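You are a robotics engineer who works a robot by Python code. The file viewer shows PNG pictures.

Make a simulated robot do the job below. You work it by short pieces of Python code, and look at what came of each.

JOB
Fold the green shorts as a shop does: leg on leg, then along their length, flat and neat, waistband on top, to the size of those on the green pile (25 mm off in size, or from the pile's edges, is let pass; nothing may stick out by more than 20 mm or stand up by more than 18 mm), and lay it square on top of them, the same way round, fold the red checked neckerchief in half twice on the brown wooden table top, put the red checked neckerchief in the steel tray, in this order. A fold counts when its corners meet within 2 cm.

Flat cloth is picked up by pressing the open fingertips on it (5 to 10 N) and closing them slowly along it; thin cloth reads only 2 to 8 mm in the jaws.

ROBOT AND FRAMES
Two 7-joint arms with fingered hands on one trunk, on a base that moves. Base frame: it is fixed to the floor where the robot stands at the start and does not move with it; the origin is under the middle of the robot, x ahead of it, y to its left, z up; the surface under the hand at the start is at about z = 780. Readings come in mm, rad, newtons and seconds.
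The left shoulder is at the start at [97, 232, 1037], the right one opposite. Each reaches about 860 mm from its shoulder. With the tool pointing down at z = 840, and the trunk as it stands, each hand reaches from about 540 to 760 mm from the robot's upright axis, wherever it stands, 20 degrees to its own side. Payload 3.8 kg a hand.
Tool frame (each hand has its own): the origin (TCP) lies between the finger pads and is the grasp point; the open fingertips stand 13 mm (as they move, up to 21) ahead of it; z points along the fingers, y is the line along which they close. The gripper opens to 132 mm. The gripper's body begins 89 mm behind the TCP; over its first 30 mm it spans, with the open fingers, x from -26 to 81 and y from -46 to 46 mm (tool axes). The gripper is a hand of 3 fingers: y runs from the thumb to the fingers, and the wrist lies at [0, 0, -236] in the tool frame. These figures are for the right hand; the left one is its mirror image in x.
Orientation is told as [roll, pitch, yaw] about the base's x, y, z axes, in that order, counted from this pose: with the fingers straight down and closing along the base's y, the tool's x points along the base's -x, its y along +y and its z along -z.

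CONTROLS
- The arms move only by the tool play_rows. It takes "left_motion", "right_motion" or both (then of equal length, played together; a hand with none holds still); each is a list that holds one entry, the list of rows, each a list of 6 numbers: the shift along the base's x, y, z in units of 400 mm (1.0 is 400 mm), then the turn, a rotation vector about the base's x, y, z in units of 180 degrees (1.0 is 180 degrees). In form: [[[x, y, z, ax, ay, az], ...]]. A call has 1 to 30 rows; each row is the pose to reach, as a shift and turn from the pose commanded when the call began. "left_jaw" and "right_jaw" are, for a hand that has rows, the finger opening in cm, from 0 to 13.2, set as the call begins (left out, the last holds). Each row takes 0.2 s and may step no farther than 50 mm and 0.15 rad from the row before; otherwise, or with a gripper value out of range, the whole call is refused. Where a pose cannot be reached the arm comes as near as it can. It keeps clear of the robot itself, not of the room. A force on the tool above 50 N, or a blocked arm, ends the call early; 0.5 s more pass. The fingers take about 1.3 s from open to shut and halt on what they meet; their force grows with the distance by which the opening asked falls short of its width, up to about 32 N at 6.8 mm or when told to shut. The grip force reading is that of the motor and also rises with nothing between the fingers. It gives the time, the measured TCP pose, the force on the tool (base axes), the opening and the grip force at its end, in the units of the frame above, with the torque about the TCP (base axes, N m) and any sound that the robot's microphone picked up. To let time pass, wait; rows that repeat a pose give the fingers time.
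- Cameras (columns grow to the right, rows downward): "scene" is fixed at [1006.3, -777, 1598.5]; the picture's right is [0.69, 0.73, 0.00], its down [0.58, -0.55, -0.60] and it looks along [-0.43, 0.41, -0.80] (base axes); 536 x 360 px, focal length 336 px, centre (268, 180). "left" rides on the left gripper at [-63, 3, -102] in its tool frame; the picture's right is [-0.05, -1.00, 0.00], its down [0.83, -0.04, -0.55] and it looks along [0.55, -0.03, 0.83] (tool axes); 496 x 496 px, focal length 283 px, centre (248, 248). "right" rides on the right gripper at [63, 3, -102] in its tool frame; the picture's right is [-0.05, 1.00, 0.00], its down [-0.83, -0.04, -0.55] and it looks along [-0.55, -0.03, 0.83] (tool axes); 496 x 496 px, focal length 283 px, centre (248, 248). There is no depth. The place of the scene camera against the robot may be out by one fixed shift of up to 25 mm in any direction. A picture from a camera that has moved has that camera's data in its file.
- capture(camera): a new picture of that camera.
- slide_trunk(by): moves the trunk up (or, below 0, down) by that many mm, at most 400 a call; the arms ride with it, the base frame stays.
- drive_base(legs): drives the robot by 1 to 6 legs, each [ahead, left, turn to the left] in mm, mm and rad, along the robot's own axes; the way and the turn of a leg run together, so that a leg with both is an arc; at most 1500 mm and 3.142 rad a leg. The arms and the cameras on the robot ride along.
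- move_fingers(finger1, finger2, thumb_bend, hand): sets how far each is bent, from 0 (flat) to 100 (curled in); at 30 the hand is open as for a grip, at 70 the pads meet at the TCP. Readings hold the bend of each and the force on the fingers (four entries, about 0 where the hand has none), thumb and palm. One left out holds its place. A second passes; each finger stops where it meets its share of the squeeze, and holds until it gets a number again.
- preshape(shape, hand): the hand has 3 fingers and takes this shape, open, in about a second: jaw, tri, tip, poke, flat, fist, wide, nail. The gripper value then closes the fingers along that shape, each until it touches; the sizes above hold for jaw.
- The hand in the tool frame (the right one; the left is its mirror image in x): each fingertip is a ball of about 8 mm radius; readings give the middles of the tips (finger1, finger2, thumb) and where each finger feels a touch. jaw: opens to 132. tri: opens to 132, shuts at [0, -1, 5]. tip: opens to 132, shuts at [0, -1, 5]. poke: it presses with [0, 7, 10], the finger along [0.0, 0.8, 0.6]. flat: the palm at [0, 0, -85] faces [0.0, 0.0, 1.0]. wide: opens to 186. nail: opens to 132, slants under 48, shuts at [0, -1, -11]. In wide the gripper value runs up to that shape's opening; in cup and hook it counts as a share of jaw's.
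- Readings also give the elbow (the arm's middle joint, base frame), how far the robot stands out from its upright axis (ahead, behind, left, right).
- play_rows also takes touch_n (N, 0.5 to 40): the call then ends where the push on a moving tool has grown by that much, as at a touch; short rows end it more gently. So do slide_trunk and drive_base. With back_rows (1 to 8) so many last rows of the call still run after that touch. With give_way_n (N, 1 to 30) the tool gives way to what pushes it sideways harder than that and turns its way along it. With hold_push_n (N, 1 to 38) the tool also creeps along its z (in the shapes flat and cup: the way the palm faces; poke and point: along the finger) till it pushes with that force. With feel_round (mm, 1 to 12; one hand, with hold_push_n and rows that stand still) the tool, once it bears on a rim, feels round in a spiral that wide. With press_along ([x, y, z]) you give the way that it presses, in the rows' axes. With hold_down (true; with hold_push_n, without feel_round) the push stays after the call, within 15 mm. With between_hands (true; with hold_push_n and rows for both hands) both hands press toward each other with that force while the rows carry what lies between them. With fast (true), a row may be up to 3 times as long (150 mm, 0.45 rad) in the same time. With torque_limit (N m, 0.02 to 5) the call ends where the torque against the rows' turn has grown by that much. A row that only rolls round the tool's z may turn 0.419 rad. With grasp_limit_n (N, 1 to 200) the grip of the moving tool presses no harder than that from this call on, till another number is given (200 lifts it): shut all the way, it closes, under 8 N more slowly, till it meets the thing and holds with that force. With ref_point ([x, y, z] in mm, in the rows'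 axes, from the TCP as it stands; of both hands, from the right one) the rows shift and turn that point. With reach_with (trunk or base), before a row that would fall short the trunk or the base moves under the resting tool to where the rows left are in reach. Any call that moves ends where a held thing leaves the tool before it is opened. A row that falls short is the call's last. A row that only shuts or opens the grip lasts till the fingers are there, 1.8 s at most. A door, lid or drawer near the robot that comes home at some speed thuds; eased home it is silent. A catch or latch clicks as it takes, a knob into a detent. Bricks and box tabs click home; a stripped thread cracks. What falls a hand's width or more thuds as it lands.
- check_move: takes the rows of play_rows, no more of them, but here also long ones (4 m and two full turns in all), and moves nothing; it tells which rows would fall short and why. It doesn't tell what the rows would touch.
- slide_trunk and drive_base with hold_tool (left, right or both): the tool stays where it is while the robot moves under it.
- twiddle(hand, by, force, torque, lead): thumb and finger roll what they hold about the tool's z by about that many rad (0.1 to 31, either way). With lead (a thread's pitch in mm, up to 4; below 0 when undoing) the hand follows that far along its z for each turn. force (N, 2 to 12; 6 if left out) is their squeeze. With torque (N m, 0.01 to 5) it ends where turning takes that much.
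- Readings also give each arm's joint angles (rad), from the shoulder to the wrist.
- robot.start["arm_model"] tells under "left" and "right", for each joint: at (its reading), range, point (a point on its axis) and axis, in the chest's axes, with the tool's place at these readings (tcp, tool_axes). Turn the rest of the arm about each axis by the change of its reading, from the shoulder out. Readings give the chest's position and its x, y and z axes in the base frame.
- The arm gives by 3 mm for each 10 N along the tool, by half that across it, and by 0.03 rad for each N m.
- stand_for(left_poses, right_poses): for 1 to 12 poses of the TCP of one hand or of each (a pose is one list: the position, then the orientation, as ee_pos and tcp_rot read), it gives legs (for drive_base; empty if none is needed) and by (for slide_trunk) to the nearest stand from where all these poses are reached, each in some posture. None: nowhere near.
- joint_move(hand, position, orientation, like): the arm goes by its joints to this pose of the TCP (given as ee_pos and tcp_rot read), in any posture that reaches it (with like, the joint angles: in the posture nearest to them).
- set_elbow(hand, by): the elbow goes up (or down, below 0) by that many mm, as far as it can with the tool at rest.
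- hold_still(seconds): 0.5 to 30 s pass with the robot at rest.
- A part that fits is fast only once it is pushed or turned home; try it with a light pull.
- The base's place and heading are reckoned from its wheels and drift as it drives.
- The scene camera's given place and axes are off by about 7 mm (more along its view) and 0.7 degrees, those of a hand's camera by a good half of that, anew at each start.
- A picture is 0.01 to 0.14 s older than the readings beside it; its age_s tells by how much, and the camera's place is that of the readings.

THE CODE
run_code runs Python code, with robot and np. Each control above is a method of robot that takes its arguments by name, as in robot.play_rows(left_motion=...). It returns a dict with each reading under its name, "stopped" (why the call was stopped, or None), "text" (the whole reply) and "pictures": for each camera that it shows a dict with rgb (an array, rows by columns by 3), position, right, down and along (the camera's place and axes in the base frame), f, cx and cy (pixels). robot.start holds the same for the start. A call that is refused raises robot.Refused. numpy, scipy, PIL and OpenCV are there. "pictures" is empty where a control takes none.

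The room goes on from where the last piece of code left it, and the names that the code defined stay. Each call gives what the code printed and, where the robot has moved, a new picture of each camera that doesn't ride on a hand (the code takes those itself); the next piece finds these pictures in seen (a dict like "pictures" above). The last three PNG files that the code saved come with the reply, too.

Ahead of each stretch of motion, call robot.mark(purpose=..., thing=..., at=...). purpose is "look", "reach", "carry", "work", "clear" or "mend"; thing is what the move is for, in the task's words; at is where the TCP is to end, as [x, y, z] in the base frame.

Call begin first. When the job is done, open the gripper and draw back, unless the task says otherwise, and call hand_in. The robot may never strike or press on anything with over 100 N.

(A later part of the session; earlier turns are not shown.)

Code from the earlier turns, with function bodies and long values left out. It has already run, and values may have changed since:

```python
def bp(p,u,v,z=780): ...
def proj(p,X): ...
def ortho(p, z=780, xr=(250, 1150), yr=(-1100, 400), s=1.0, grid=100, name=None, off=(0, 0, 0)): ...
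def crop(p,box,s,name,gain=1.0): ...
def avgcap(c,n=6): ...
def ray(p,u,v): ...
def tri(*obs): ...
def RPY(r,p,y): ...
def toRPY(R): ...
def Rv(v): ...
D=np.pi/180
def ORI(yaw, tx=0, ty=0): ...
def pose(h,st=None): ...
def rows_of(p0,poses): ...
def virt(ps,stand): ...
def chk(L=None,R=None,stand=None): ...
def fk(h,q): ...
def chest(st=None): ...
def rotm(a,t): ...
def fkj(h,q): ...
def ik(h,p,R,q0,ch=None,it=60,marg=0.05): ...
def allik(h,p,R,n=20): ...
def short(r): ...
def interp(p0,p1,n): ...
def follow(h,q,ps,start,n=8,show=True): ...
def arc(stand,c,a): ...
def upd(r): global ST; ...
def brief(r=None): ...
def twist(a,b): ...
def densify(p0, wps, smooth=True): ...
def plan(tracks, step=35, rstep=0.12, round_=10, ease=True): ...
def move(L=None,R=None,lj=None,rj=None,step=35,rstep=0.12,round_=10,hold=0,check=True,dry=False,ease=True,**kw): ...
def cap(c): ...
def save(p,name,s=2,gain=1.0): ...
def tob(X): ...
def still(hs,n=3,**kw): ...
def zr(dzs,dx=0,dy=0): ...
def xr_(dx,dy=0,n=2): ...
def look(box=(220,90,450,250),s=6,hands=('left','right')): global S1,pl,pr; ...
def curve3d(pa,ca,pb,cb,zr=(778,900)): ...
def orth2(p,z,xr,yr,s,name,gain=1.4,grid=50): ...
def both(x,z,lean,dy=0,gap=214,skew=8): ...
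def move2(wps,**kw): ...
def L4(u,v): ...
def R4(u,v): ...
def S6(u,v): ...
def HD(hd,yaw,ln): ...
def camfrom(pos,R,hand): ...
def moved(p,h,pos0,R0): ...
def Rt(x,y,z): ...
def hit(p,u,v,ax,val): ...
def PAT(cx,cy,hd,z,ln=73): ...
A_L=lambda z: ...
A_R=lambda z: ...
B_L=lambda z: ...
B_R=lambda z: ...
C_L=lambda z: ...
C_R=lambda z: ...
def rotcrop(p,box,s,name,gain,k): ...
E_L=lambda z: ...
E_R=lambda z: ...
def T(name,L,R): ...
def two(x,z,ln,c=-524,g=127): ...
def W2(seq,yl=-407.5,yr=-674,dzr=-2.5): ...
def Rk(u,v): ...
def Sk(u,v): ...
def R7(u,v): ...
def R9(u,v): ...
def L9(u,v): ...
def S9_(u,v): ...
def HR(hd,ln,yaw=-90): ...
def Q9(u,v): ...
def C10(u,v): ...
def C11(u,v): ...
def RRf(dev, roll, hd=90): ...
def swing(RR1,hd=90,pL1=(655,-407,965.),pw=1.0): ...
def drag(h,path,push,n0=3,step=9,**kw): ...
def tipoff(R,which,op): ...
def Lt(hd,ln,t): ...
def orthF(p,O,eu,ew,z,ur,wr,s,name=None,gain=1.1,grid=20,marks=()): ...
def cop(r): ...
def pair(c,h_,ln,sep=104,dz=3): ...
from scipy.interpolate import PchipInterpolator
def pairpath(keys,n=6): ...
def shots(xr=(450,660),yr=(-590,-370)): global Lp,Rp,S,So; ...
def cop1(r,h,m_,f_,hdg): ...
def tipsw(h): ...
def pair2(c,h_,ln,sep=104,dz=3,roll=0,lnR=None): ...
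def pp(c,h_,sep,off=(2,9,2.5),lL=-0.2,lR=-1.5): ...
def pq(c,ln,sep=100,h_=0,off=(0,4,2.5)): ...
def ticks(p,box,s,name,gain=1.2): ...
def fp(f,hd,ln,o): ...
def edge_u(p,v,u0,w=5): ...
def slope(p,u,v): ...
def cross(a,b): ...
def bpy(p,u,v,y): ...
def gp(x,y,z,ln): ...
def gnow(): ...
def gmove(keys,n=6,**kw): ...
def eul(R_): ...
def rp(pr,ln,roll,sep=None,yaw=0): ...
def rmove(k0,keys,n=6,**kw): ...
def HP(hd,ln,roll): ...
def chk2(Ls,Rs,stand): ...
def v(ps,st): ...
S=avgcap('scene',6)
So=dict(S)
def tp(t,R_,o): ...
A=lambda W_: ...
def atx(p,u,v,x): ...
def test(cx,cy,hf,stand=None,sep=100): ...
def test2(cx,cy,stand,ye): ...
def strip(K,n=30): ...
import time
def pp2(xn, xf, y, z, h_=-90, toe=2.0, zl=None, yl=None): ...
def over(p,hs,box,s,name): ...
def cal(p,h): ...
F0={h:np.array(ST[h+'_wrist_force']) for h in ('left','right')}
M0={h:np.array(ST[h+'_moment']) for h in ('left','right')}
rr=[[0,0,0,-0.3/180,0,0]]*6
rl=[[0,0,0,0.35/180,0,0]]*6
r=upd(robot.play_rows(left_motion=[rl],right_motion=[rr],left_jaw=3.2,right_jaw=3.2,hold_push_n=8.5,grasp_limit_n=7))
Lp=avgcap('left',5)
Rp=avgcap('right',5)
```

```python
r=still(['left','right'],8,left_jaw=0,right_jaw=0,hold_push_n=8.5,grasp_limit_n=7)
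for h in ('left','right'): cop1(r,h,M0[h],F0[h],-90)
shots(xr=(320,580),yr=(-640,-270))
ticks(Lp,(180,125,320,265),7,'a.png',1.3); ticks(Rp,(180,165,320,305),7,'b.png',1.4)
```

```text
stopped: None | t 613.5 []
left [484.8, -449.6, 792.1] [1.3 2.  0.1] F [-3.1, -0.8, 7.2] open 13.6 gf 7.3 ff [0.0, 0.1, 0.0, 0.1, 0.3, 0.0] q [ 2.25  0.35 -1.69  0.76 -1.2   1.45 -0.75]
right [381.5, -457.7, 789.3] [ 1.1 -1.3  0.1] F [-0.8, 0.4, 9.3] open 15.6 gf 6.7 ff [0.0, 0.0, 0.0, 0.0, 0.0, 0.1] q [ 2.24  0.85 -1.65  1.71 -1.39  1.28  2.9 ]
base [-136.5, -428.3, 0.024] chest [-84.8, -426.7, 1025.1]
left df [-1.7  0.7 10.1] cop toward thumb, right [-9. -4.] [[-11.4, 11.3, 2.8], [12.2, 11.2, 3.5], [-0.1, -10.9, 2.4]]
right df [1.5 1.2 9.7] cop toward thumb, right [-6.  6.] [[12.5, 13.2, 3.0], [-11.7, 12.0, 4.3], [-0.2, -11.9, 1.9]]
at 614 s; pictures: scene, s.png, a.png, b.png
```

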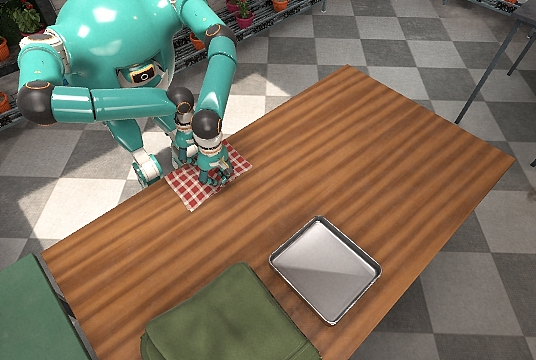

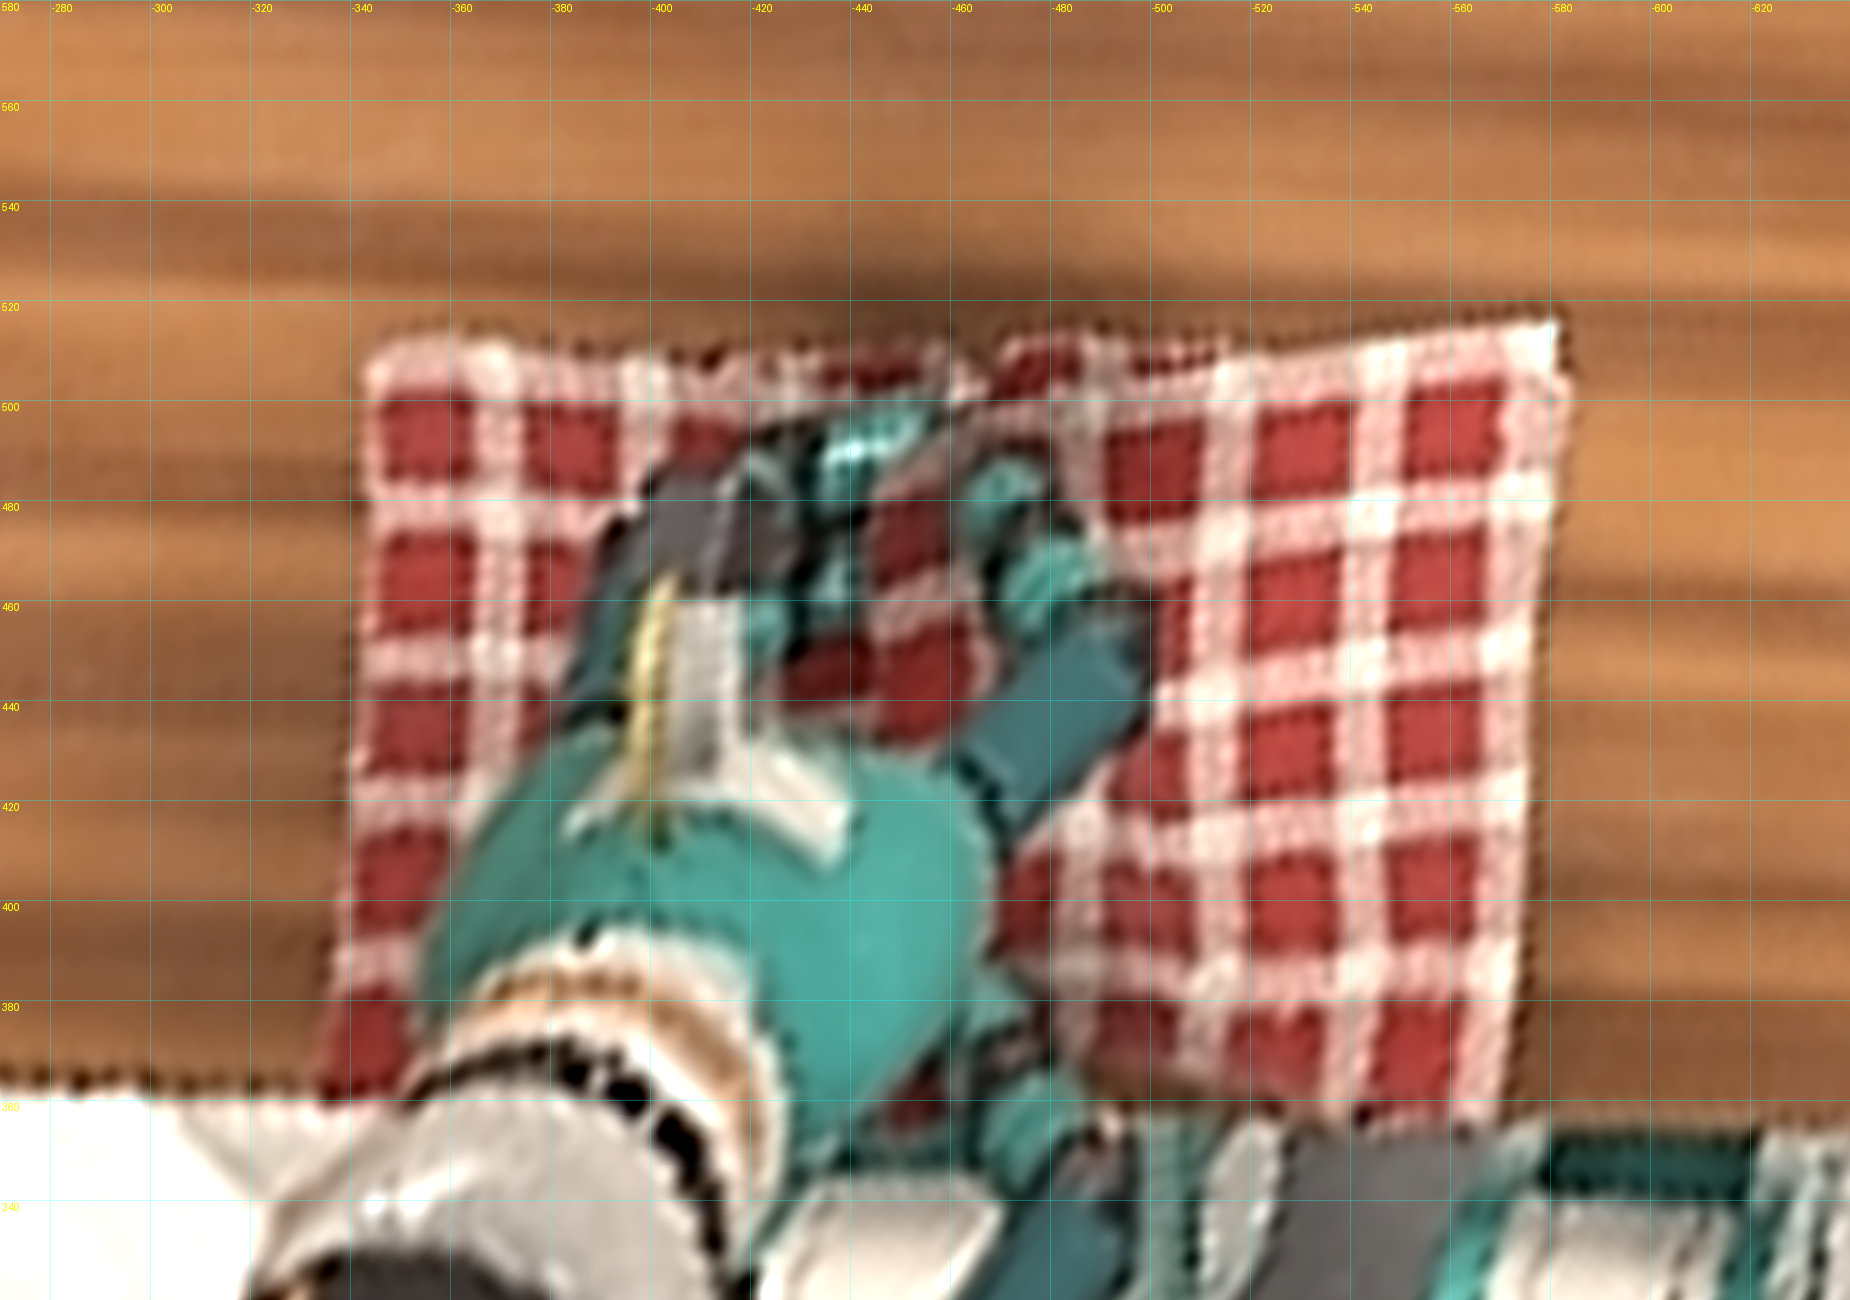

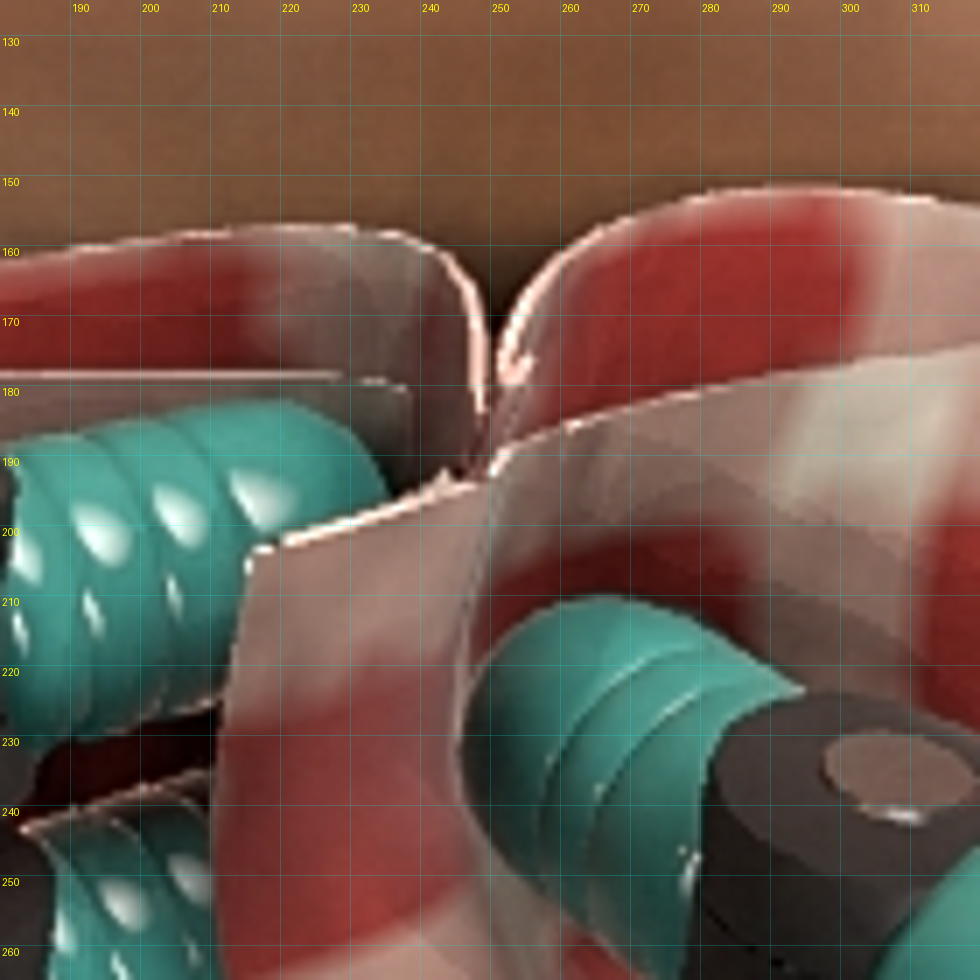

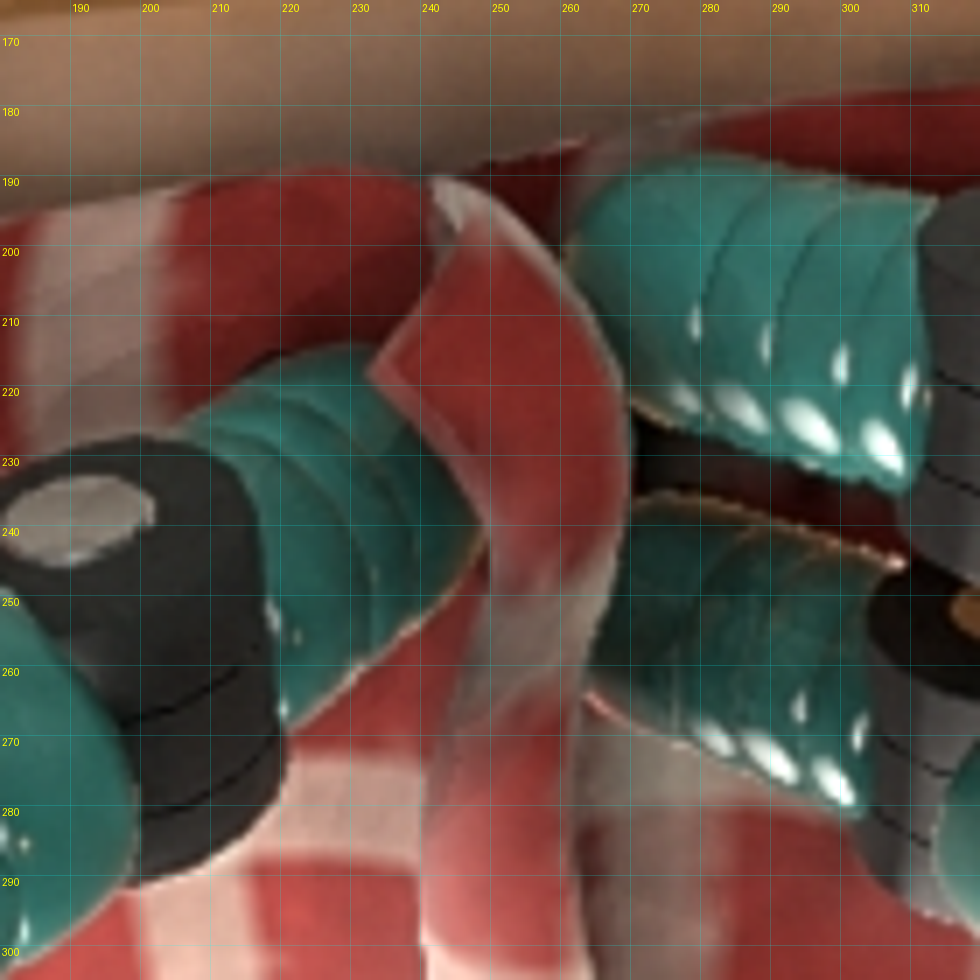

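```python
r=still(['left','right'],3,left_jaw=0,right_jaw=0,grasp_limit_n=15,hold_push_n=4)
pl,Rl=pose('left');pr,Rr=pose('right')
OFF0=np.array([2,6,2.5]); OFF1=np.array([2,8,2.5])
d0=pl-OFF0-pr; c0=pr+d0/2; print(d0,c0)
def pair(x,y,z,turn,ln):
    Q=Rv([0,0,turn*D]); s=turn/90
    hd=(-90+turn)*D; ax=np.array([np.sin(hd),-np.cos(hd),0])   # leaning forward turns about the pair's right-hand axis
    Q=Rv(ax*ln*D)@Q; c=np.array([x,y,z],float); d=Q@np.array([d0[0],d0[1],0])
    return (c+d/2+OFF0*(1-s)+OFF1*s,Q@Rl),(c-d/2,Q@Rr)
def pmove(k0,keys,n=6,**kw):
    K=np.array([k0]+list(keys),float); f=PchipInterpolator(np.arange(len(K)),K); ks=f(np.linspace(0,len(K)-1,(len(K)-1)*n+1)[1:])
    P=[pair(*k) for k in ks]; return move(L=[p[0] for p in P],R=[p[1] for p in P],round_=0,**kw)
a,b=pair(500,-420,930,90,40); print(a[0],b[0],a[1][:,2].round(2),b[1][:,2].round(2),b[1][:,1].round(2))
k0=[*c0,0,0]
keys=[(c0[0],c0[1],820,0,0),(c0[0]-2,c0[1]+2,865,0,0),(432,-448,905,8,0),(450,-435,930,35,4),(490,-425,936,68,18),(535,-420,936,90,38)]
pmove(k0,keys,dry=True,step=18,rstep=0.1)
```

```text
stopped: None | t 614.8 []
left [484.9, -449.4, 791.5] [1.4 2.2 0.1] F [-4.1, -0.3, 4.8] open 11.9 gf 14.9 ff [0.1, 0.0, 0.0, 0.0, 0.0, 0.1] q [ 2.25  0.34 -1.69  0.76 -1.2   1.46 -0.75]
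right [381.6, -458.2, 789.6] [ 1.  -1.3  0.1] F [0.1, 0.6, 4.5] open 10.1 gf 15.0 ff [0.0, 0.0, 0.0, 0.0, 0.1, 0.0] q [ 2.24  0.85 -1.65  1.71 -1.39  1.28  2.9 ]
base [-136.5, -428.3, 0.024] chest [-84.4, -426.7, 1025.1]
[101.3   2.8  -0.6] [ 432.25 -456.8   789.3 ]
[ 500.92753778 -361.35        931.60009735] [ 501.07246222 -470.65        930.89990265] [ 0.62 -0.04 -0.78] [ 0.63  0.02 -0.78] [-0.78 -0.   -0.63]
CHECK 25 rows: every row is in reach
at 615 s; pictures: scene
```

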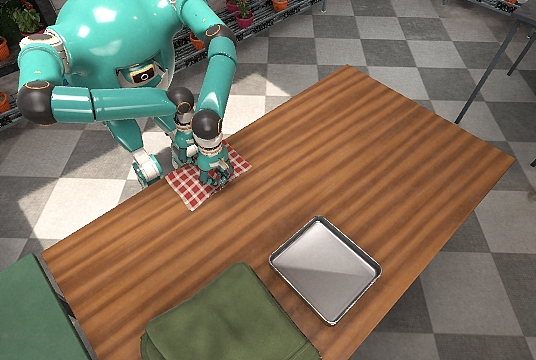

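```python
robot.mark(purpose='work',thing='red checked neckerchief',at=[535,-420,936])
r=pmove(k0,keys,step=16,rstep=0.1,lj=0,rj=0,grasp_limit_n=15)
time.sleep(0.8)
shots(xr=(320,580),yr=(-640,-270))
crop(S,(170,100,310,230),7,'s.png',1.1)
```

```text
stopped: None | t 620.4 []
left [536.6, -362.0, 934.5] [-36.7   1.6  88.6] F [0.6, -3.7, 0.0] open 6.6 gf 15.1 ff [0.0, 0.0, 0.0, 0.0, 0.0, 0.0] q [ 2.61  0.86 -1.94  1.6  -1.66  0.98  1.31]
right [534.7, -470.6, 933.8] [-37.2  -0.8  90.9] F [-0.2, 2.5, 0.0] open 7.3 gf 15.2 ff [0.1, 0.0, 0.1, 0.0, 0.0, 0.0] q [ 2.36  0.91 -1.56  1.63 -1.87  1.26  1.34]
base [-136.5, -428.3, 0.024] chest [-83.5, -426.5, 1025.6]
at 621 s; pictures: scene, r.png, l.png, s.png
```

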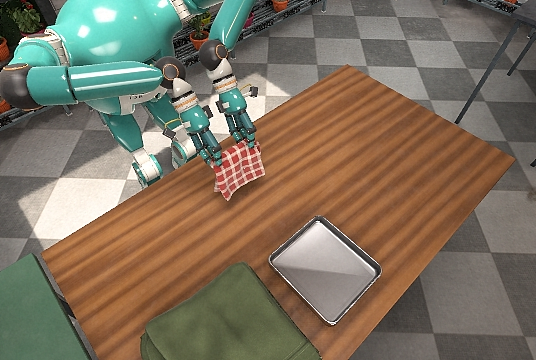

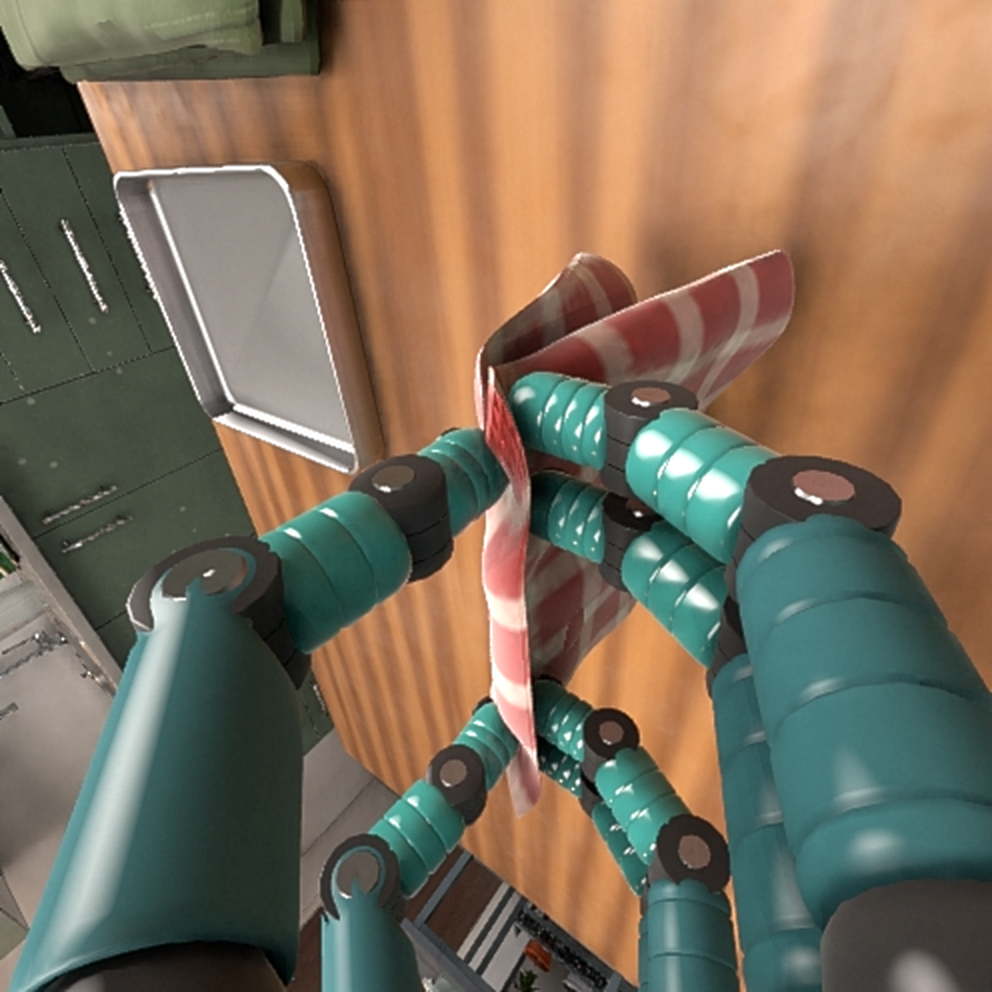

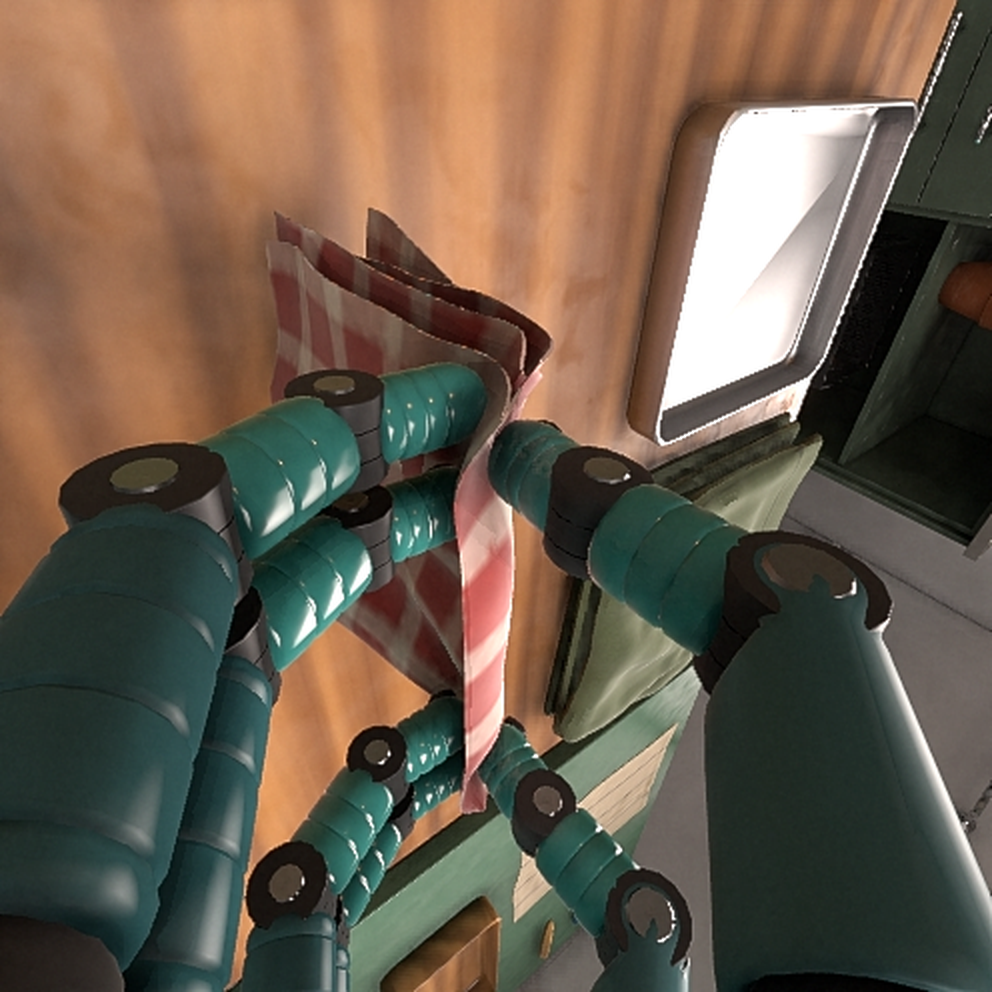

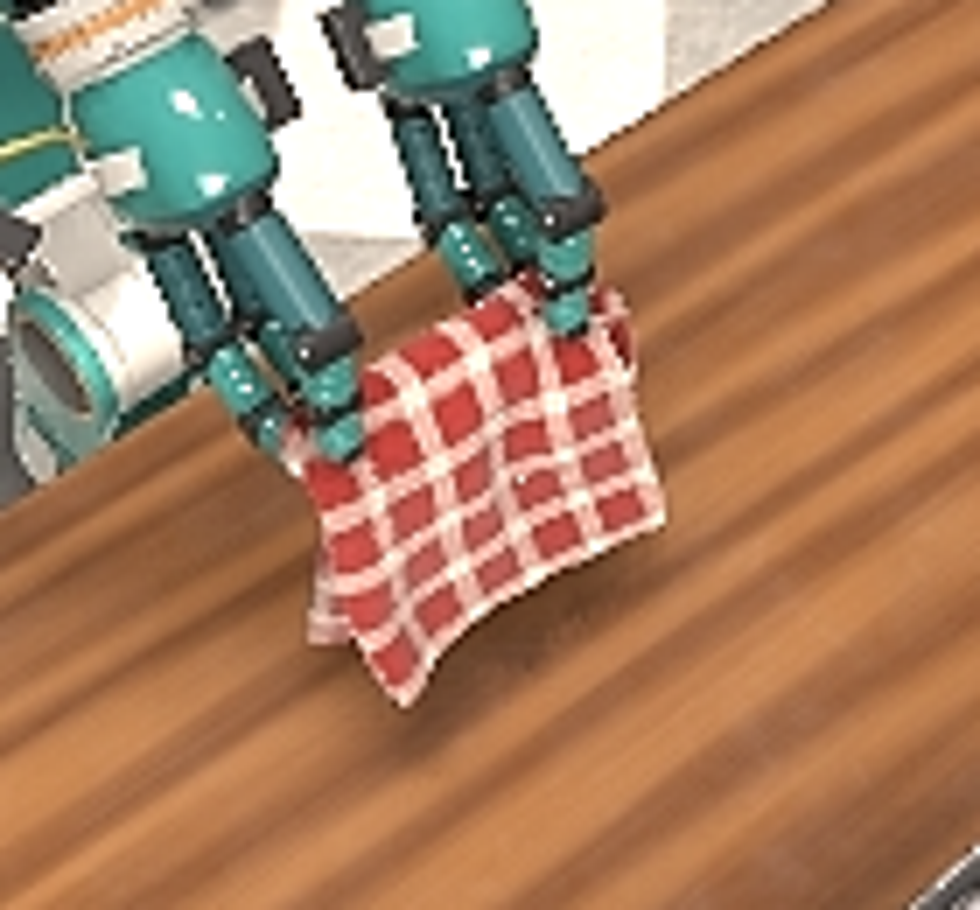

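```python
shots(xr=(320,580),yr=(-640,-270))
ticks(Lp,(120,90,290,240),6,'a.png',1.5); ticks(Rp,(225,110,410,240),5,'b.png',1.5)
ticks(S,(205,130,275,210),12,'s.png',1.1)
```

```text
at 621 s; pictures: a.png, b.png, s.png
```

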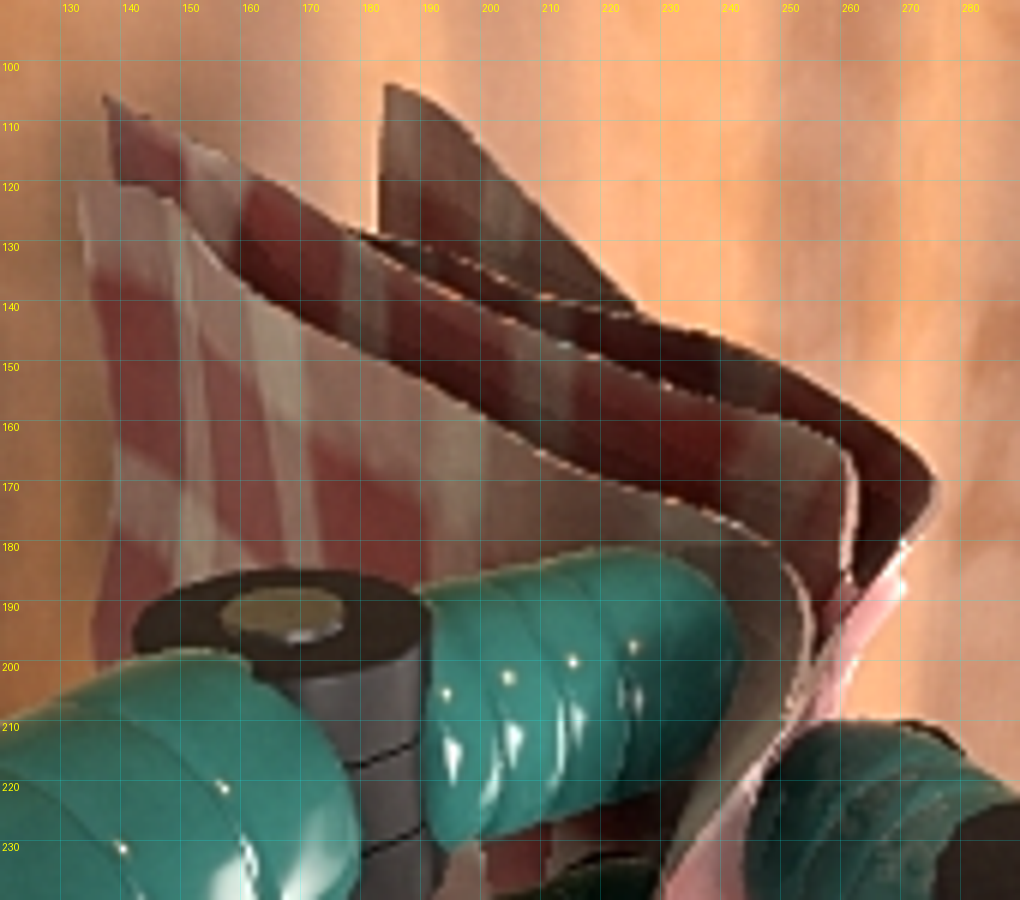

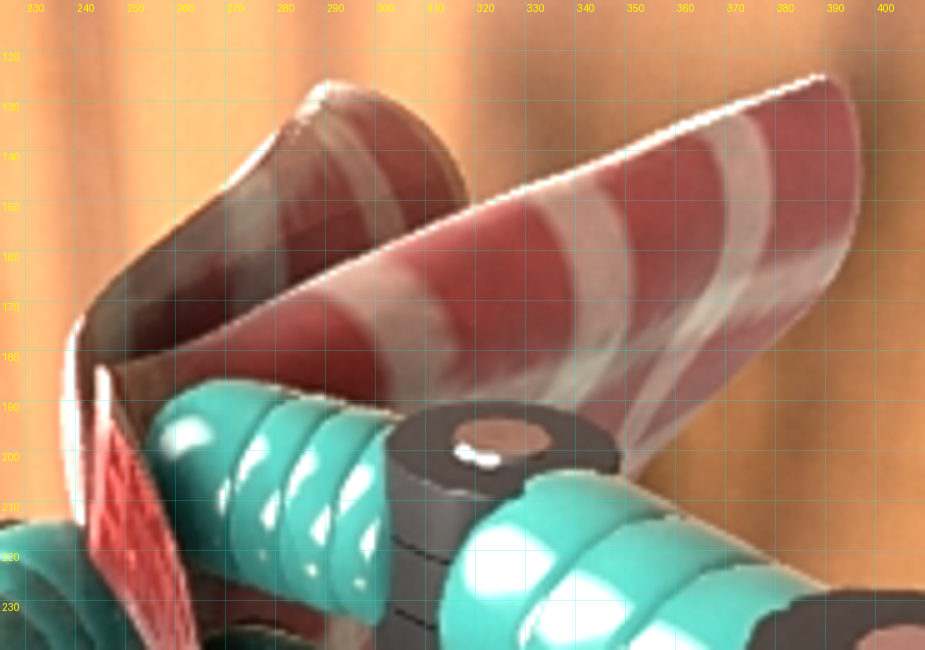

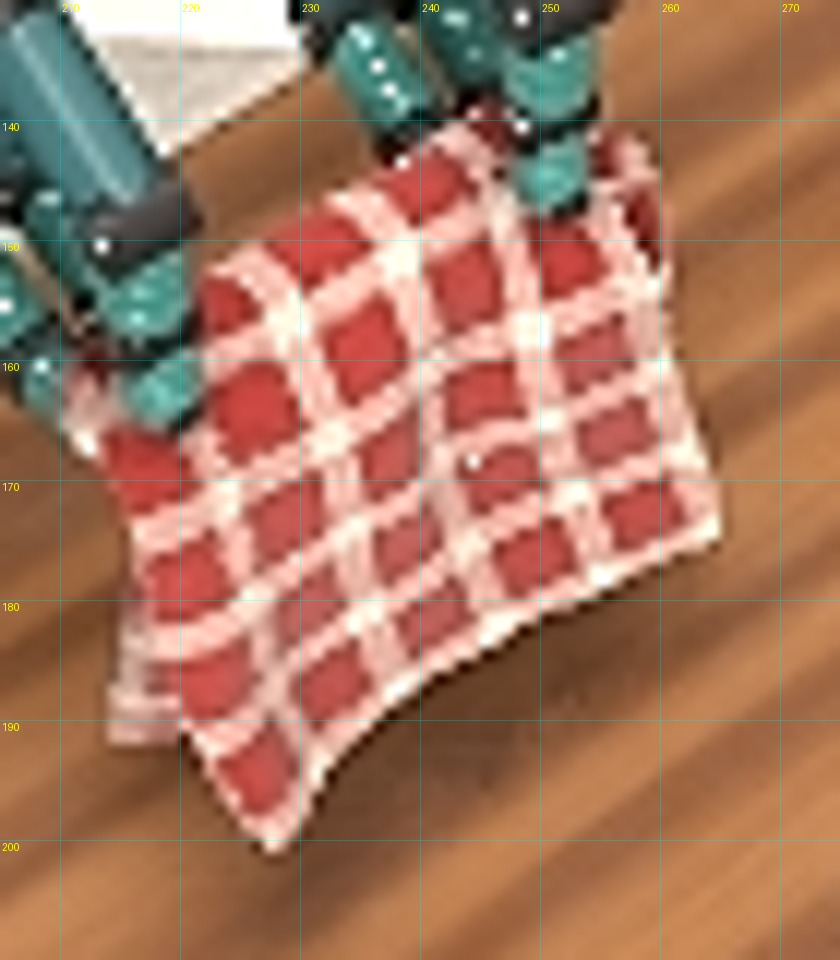

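```python
Rc,Lc=cal(Rp,'right'),cal(Lp,'left')
print('upper L corner',tri((Lc,184,104),(So,264.5,174.5)))
print('upper D',tri((Rc,290,126),(So,227.5,201)))
print('lower D',tri((Rc,389,125),(So,214.5,191.5)))
for nm,q in [('lower L',(133,120)),('lower T',(137,106)),('upper L',(184,104))]:
    print(nm,[bp(Lc,*q,z).round(0).tolist() for z in (800,810,820)])
print(proj(So,tipsw('left')[2]-[2,6,2])[0],proj(So,tipsw('right')[2])[0])
```

```text
upper L corner (array([ 572.7, -346.7,  804.5]), [4.2, 4.2])
upper D (array([ 581.1, -494. ,  827.9]), [4.4, 4.4])
lower D (array([ 520.2, -495.3,  809.4]), [3.4, 3.4])
lower L [[538.0, -352.0, 800.0], [535.0, -349.0, 810.0], [532.0, -347.0, 820.0]]
lower T [[542.0, -343.0, 800.0], [539.0, -341.0, 810.0], [536.0, -339.0, 820.0]]
upper L [[578.0, -344.0, 800.0], [573.0, -342.0, 810.0], [568.0, -340.0, 820.0]]
[252.40106203 142.39696894] [222.16774417 162.07973652]
at 621 s; pictures: none, as the robot has not moved
```

```python
d0=np.array([97.5,2.8,0])
k0=[535,-420,934,90,38]
keys=[(553,-420,926,90,49),(547,-420,910,90,54),(531,-420,902,90,55),(506,-420,898,90,56),(480,-420,892,90,56),(455,-420,880,90,56),(430,-420,861,90,55),(407,-420,839,90,54),(389,-420,820,90,53),(378,-420,808,90,52)]
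robot.mark(purpose='work',thing='red checked neckerchief',at=[378,-420,808])
r=pmove(k0,keys,n=4,step=11,rstep=0.1)
shots(xr=(330,540),yr=(-530,-320))
```

```text
stopped: None | t 626.2 []
left [378.5, -363.6, 808.4] [-50.8   1.5  88.2] F [0.8, -3.4, 0.1] open 6.6 gf 15.0 ff [0.0, 0.0, 0.0, 0.1, 0.0, 0.0] q [ 2.44  0.78 -2.05  2.33 -2.51  1.37  2.32]
right [379.5, -469.6, 809.2] [-51.4  -0.9  90.8] F [-0.2, 3.0, 0.1] open 7.3 gf 15.0 ff [0.1, 0.1, 0.0, 0.0, 0.0, 0.1] q [ 2.17  0.83 -1.76  2.33 -2.52  1.62  2.14]
base [-136.5, -428.3, 0.024] chest [-83.5, -426.5, 1025.7]
at 626 s; pictures: scene, r.png, l.png, s.png
```

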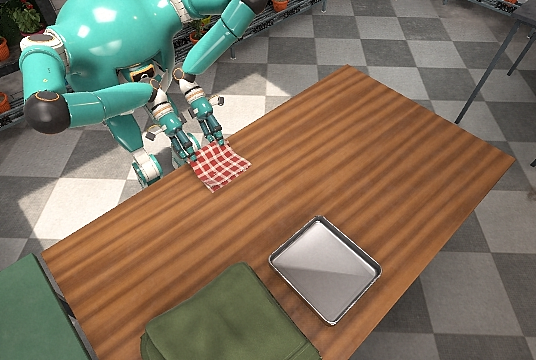

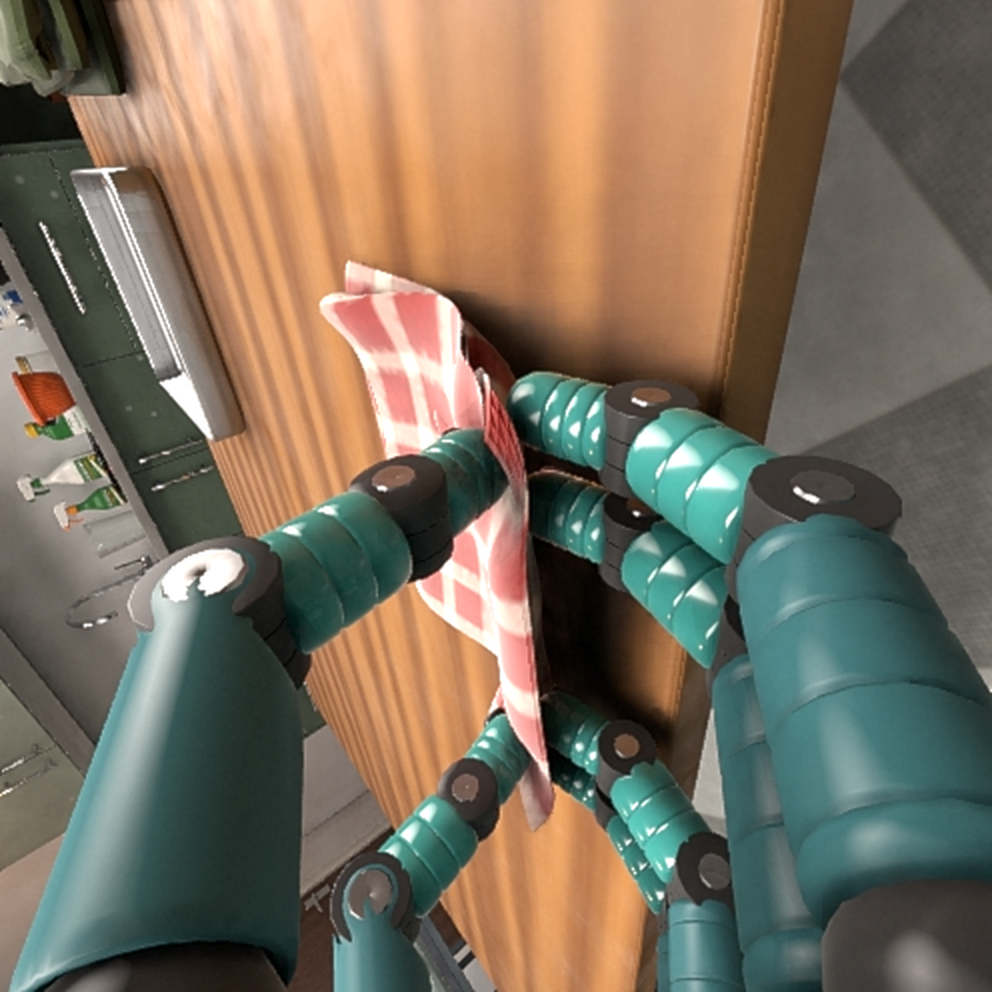

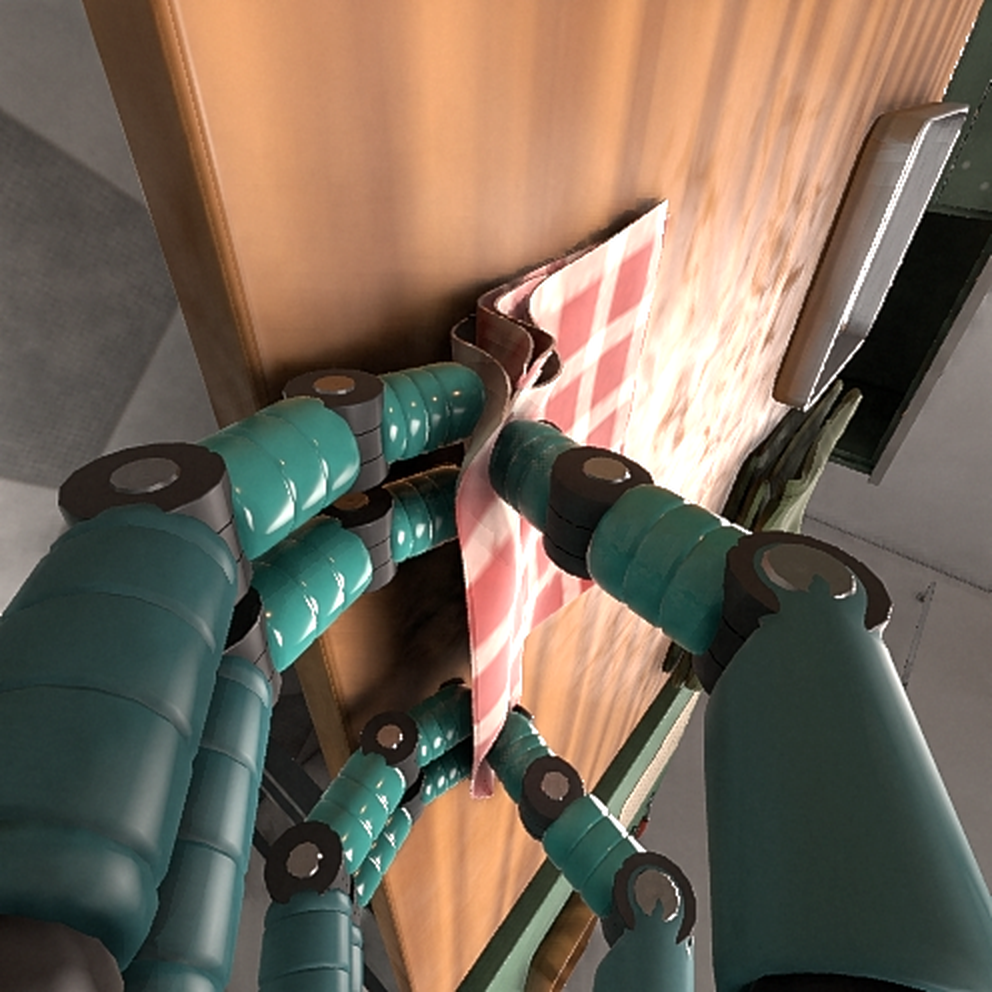

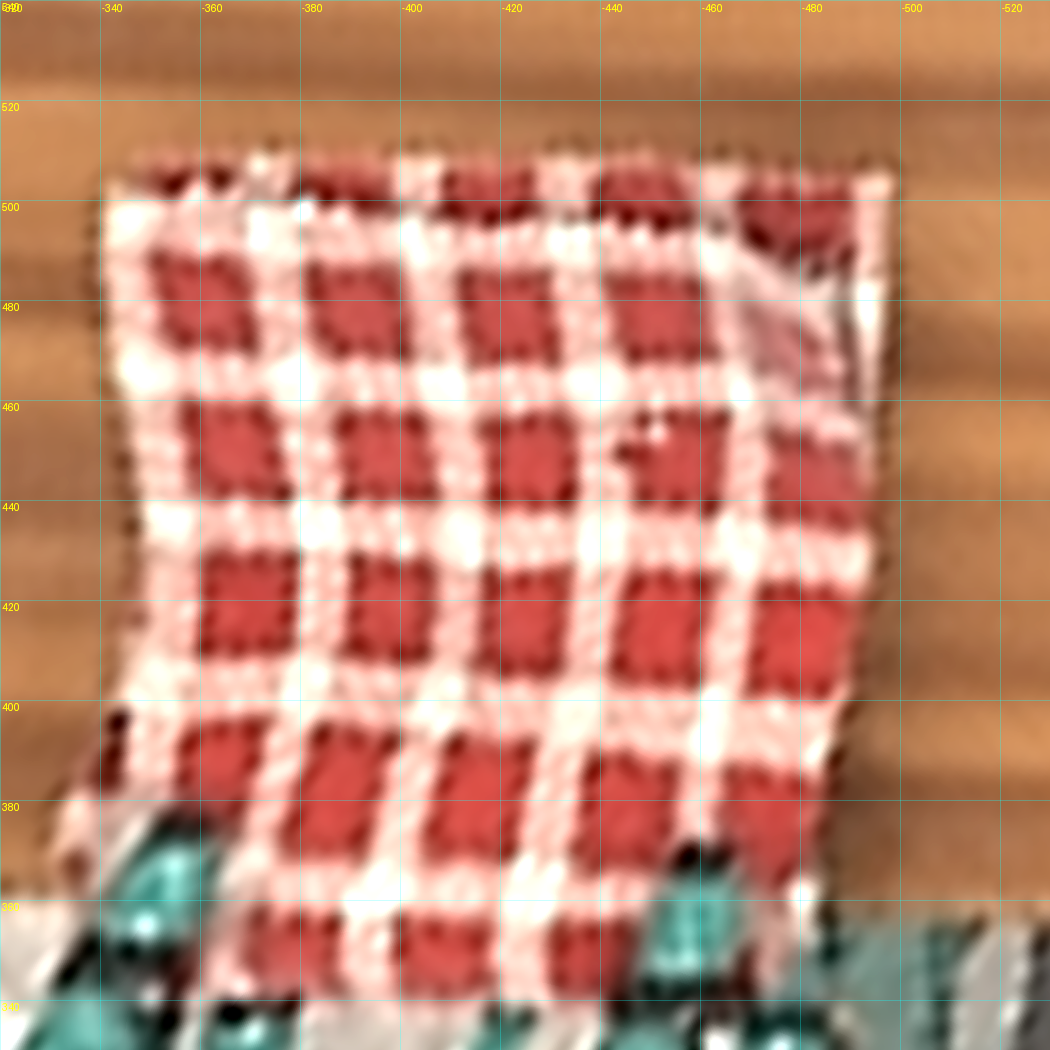

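```python
ticks(Lp,(215,85,345,215),8,'a.png',0.9); ticks(Rp,(150,115,270,235),8,'b.png',0.9)
Rc,Lc=cal(Rp,'right'),cal(Lp,'left')
```

```text
at 626 s; pictures: a.png, b.png
```

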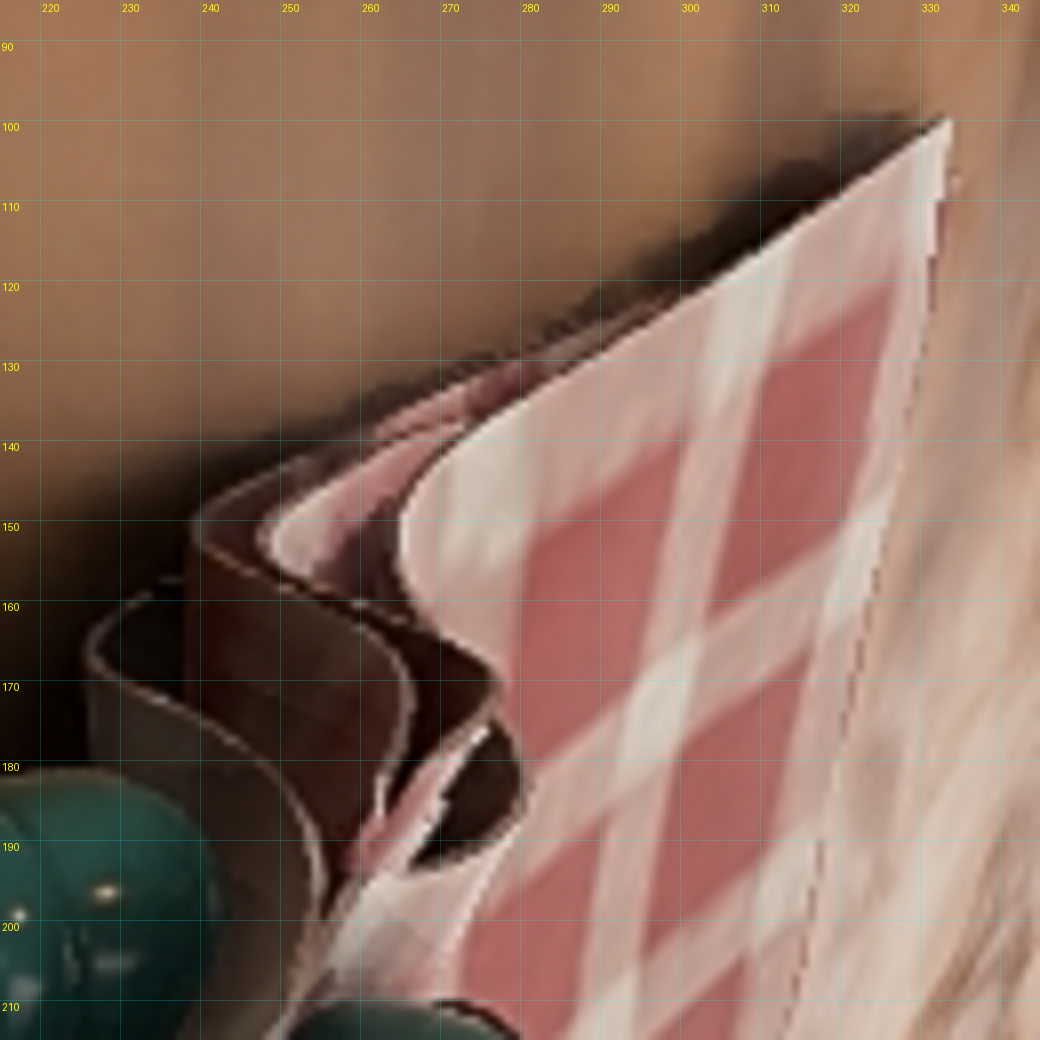

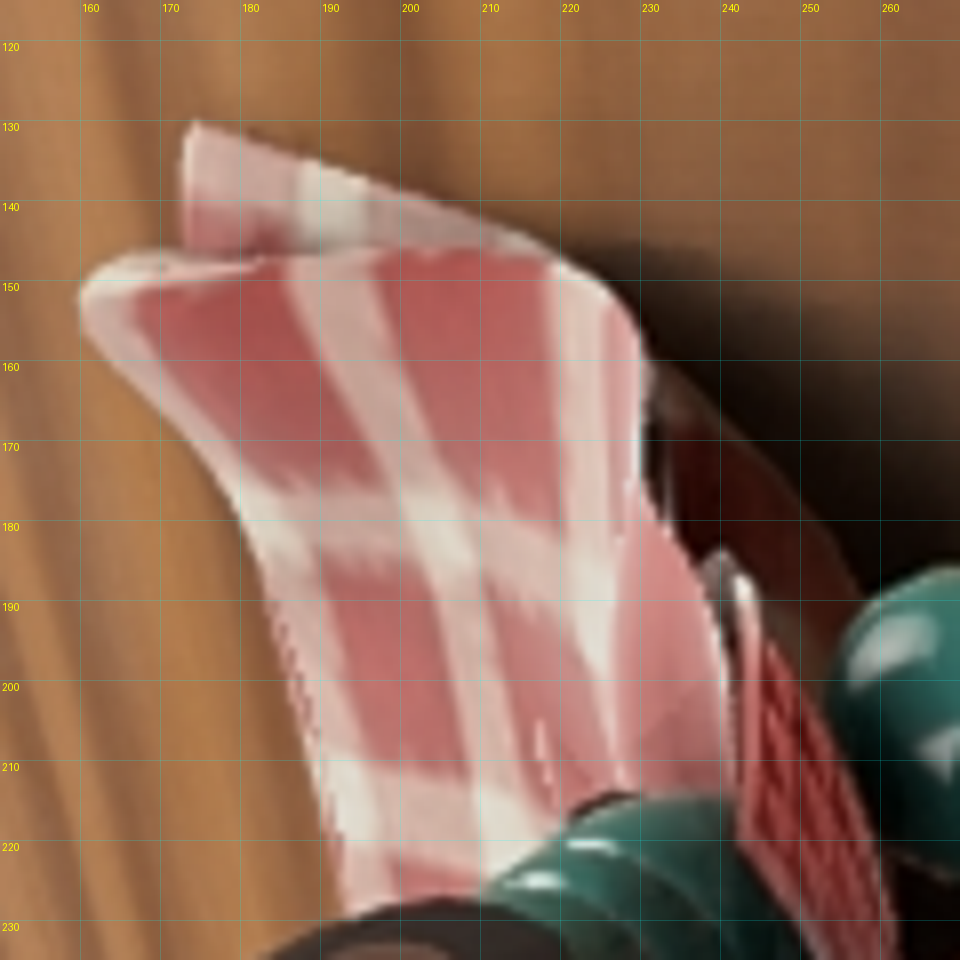

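```python
d=[(0,0,1),(-1,0,2),(-6,0,2),(-15,0,2),(-26,0,2),(-37,0,2),(-46,0,6),(-52,0,20),(-52,0,42)]
rr=[[x/400,y/400,z/400,0,0,0] for x,y,z in d]; rl=[[x/400,y/400,(z+2.5)/400,0,0,0] for x,y,z in d]
c=robot.check_move(left_motion=[rl],right_motion=[rr]); print(short(c))
if 'every row' in c['text']:
    robot.mark(purpose='clear',thing='red checked neckerchief',at=[327,-420,851])
    r=upd(robot.play_rows(left_motion=[rl],right_motion=[rr],left_jaw=2.8,right_jaw=2.8)); brief(r)
    time.sleep(1.0)
    shots(xr=(330,540),yr=(-530,-320))
```

```text
every row is in reach
stopped: None | t 628.6 []
left [327.0, -362.5, 853.1] [-50.8   1.5  88.3] F [0.6, -0.2, -0.1] open 29.5 gf 0.1 ff [0.0, 0.0, 0.0, 0.0, 0.0, 0.0] q [ 2.55  0.79 -1.96  2.51 -2.36  1.48  2.39]
right [327.1, -469.9, 851.3] [-51.4  -0.9  90.8] F [-0.2, 0.1, 0.3] open 27.5 gf 0.0 ff [0.1, 0.1, 0.0, 0.0, 0.0, 0.0] q [ 2.24  0.8  -1.65  2.49 -2.37  1.78  2.23]
base [-136.5, -428.3, 0.024] chest [-83.5, -426.5, 1025.9]
at 629 s; pictures: scene, r.png, l.png, s.png
```

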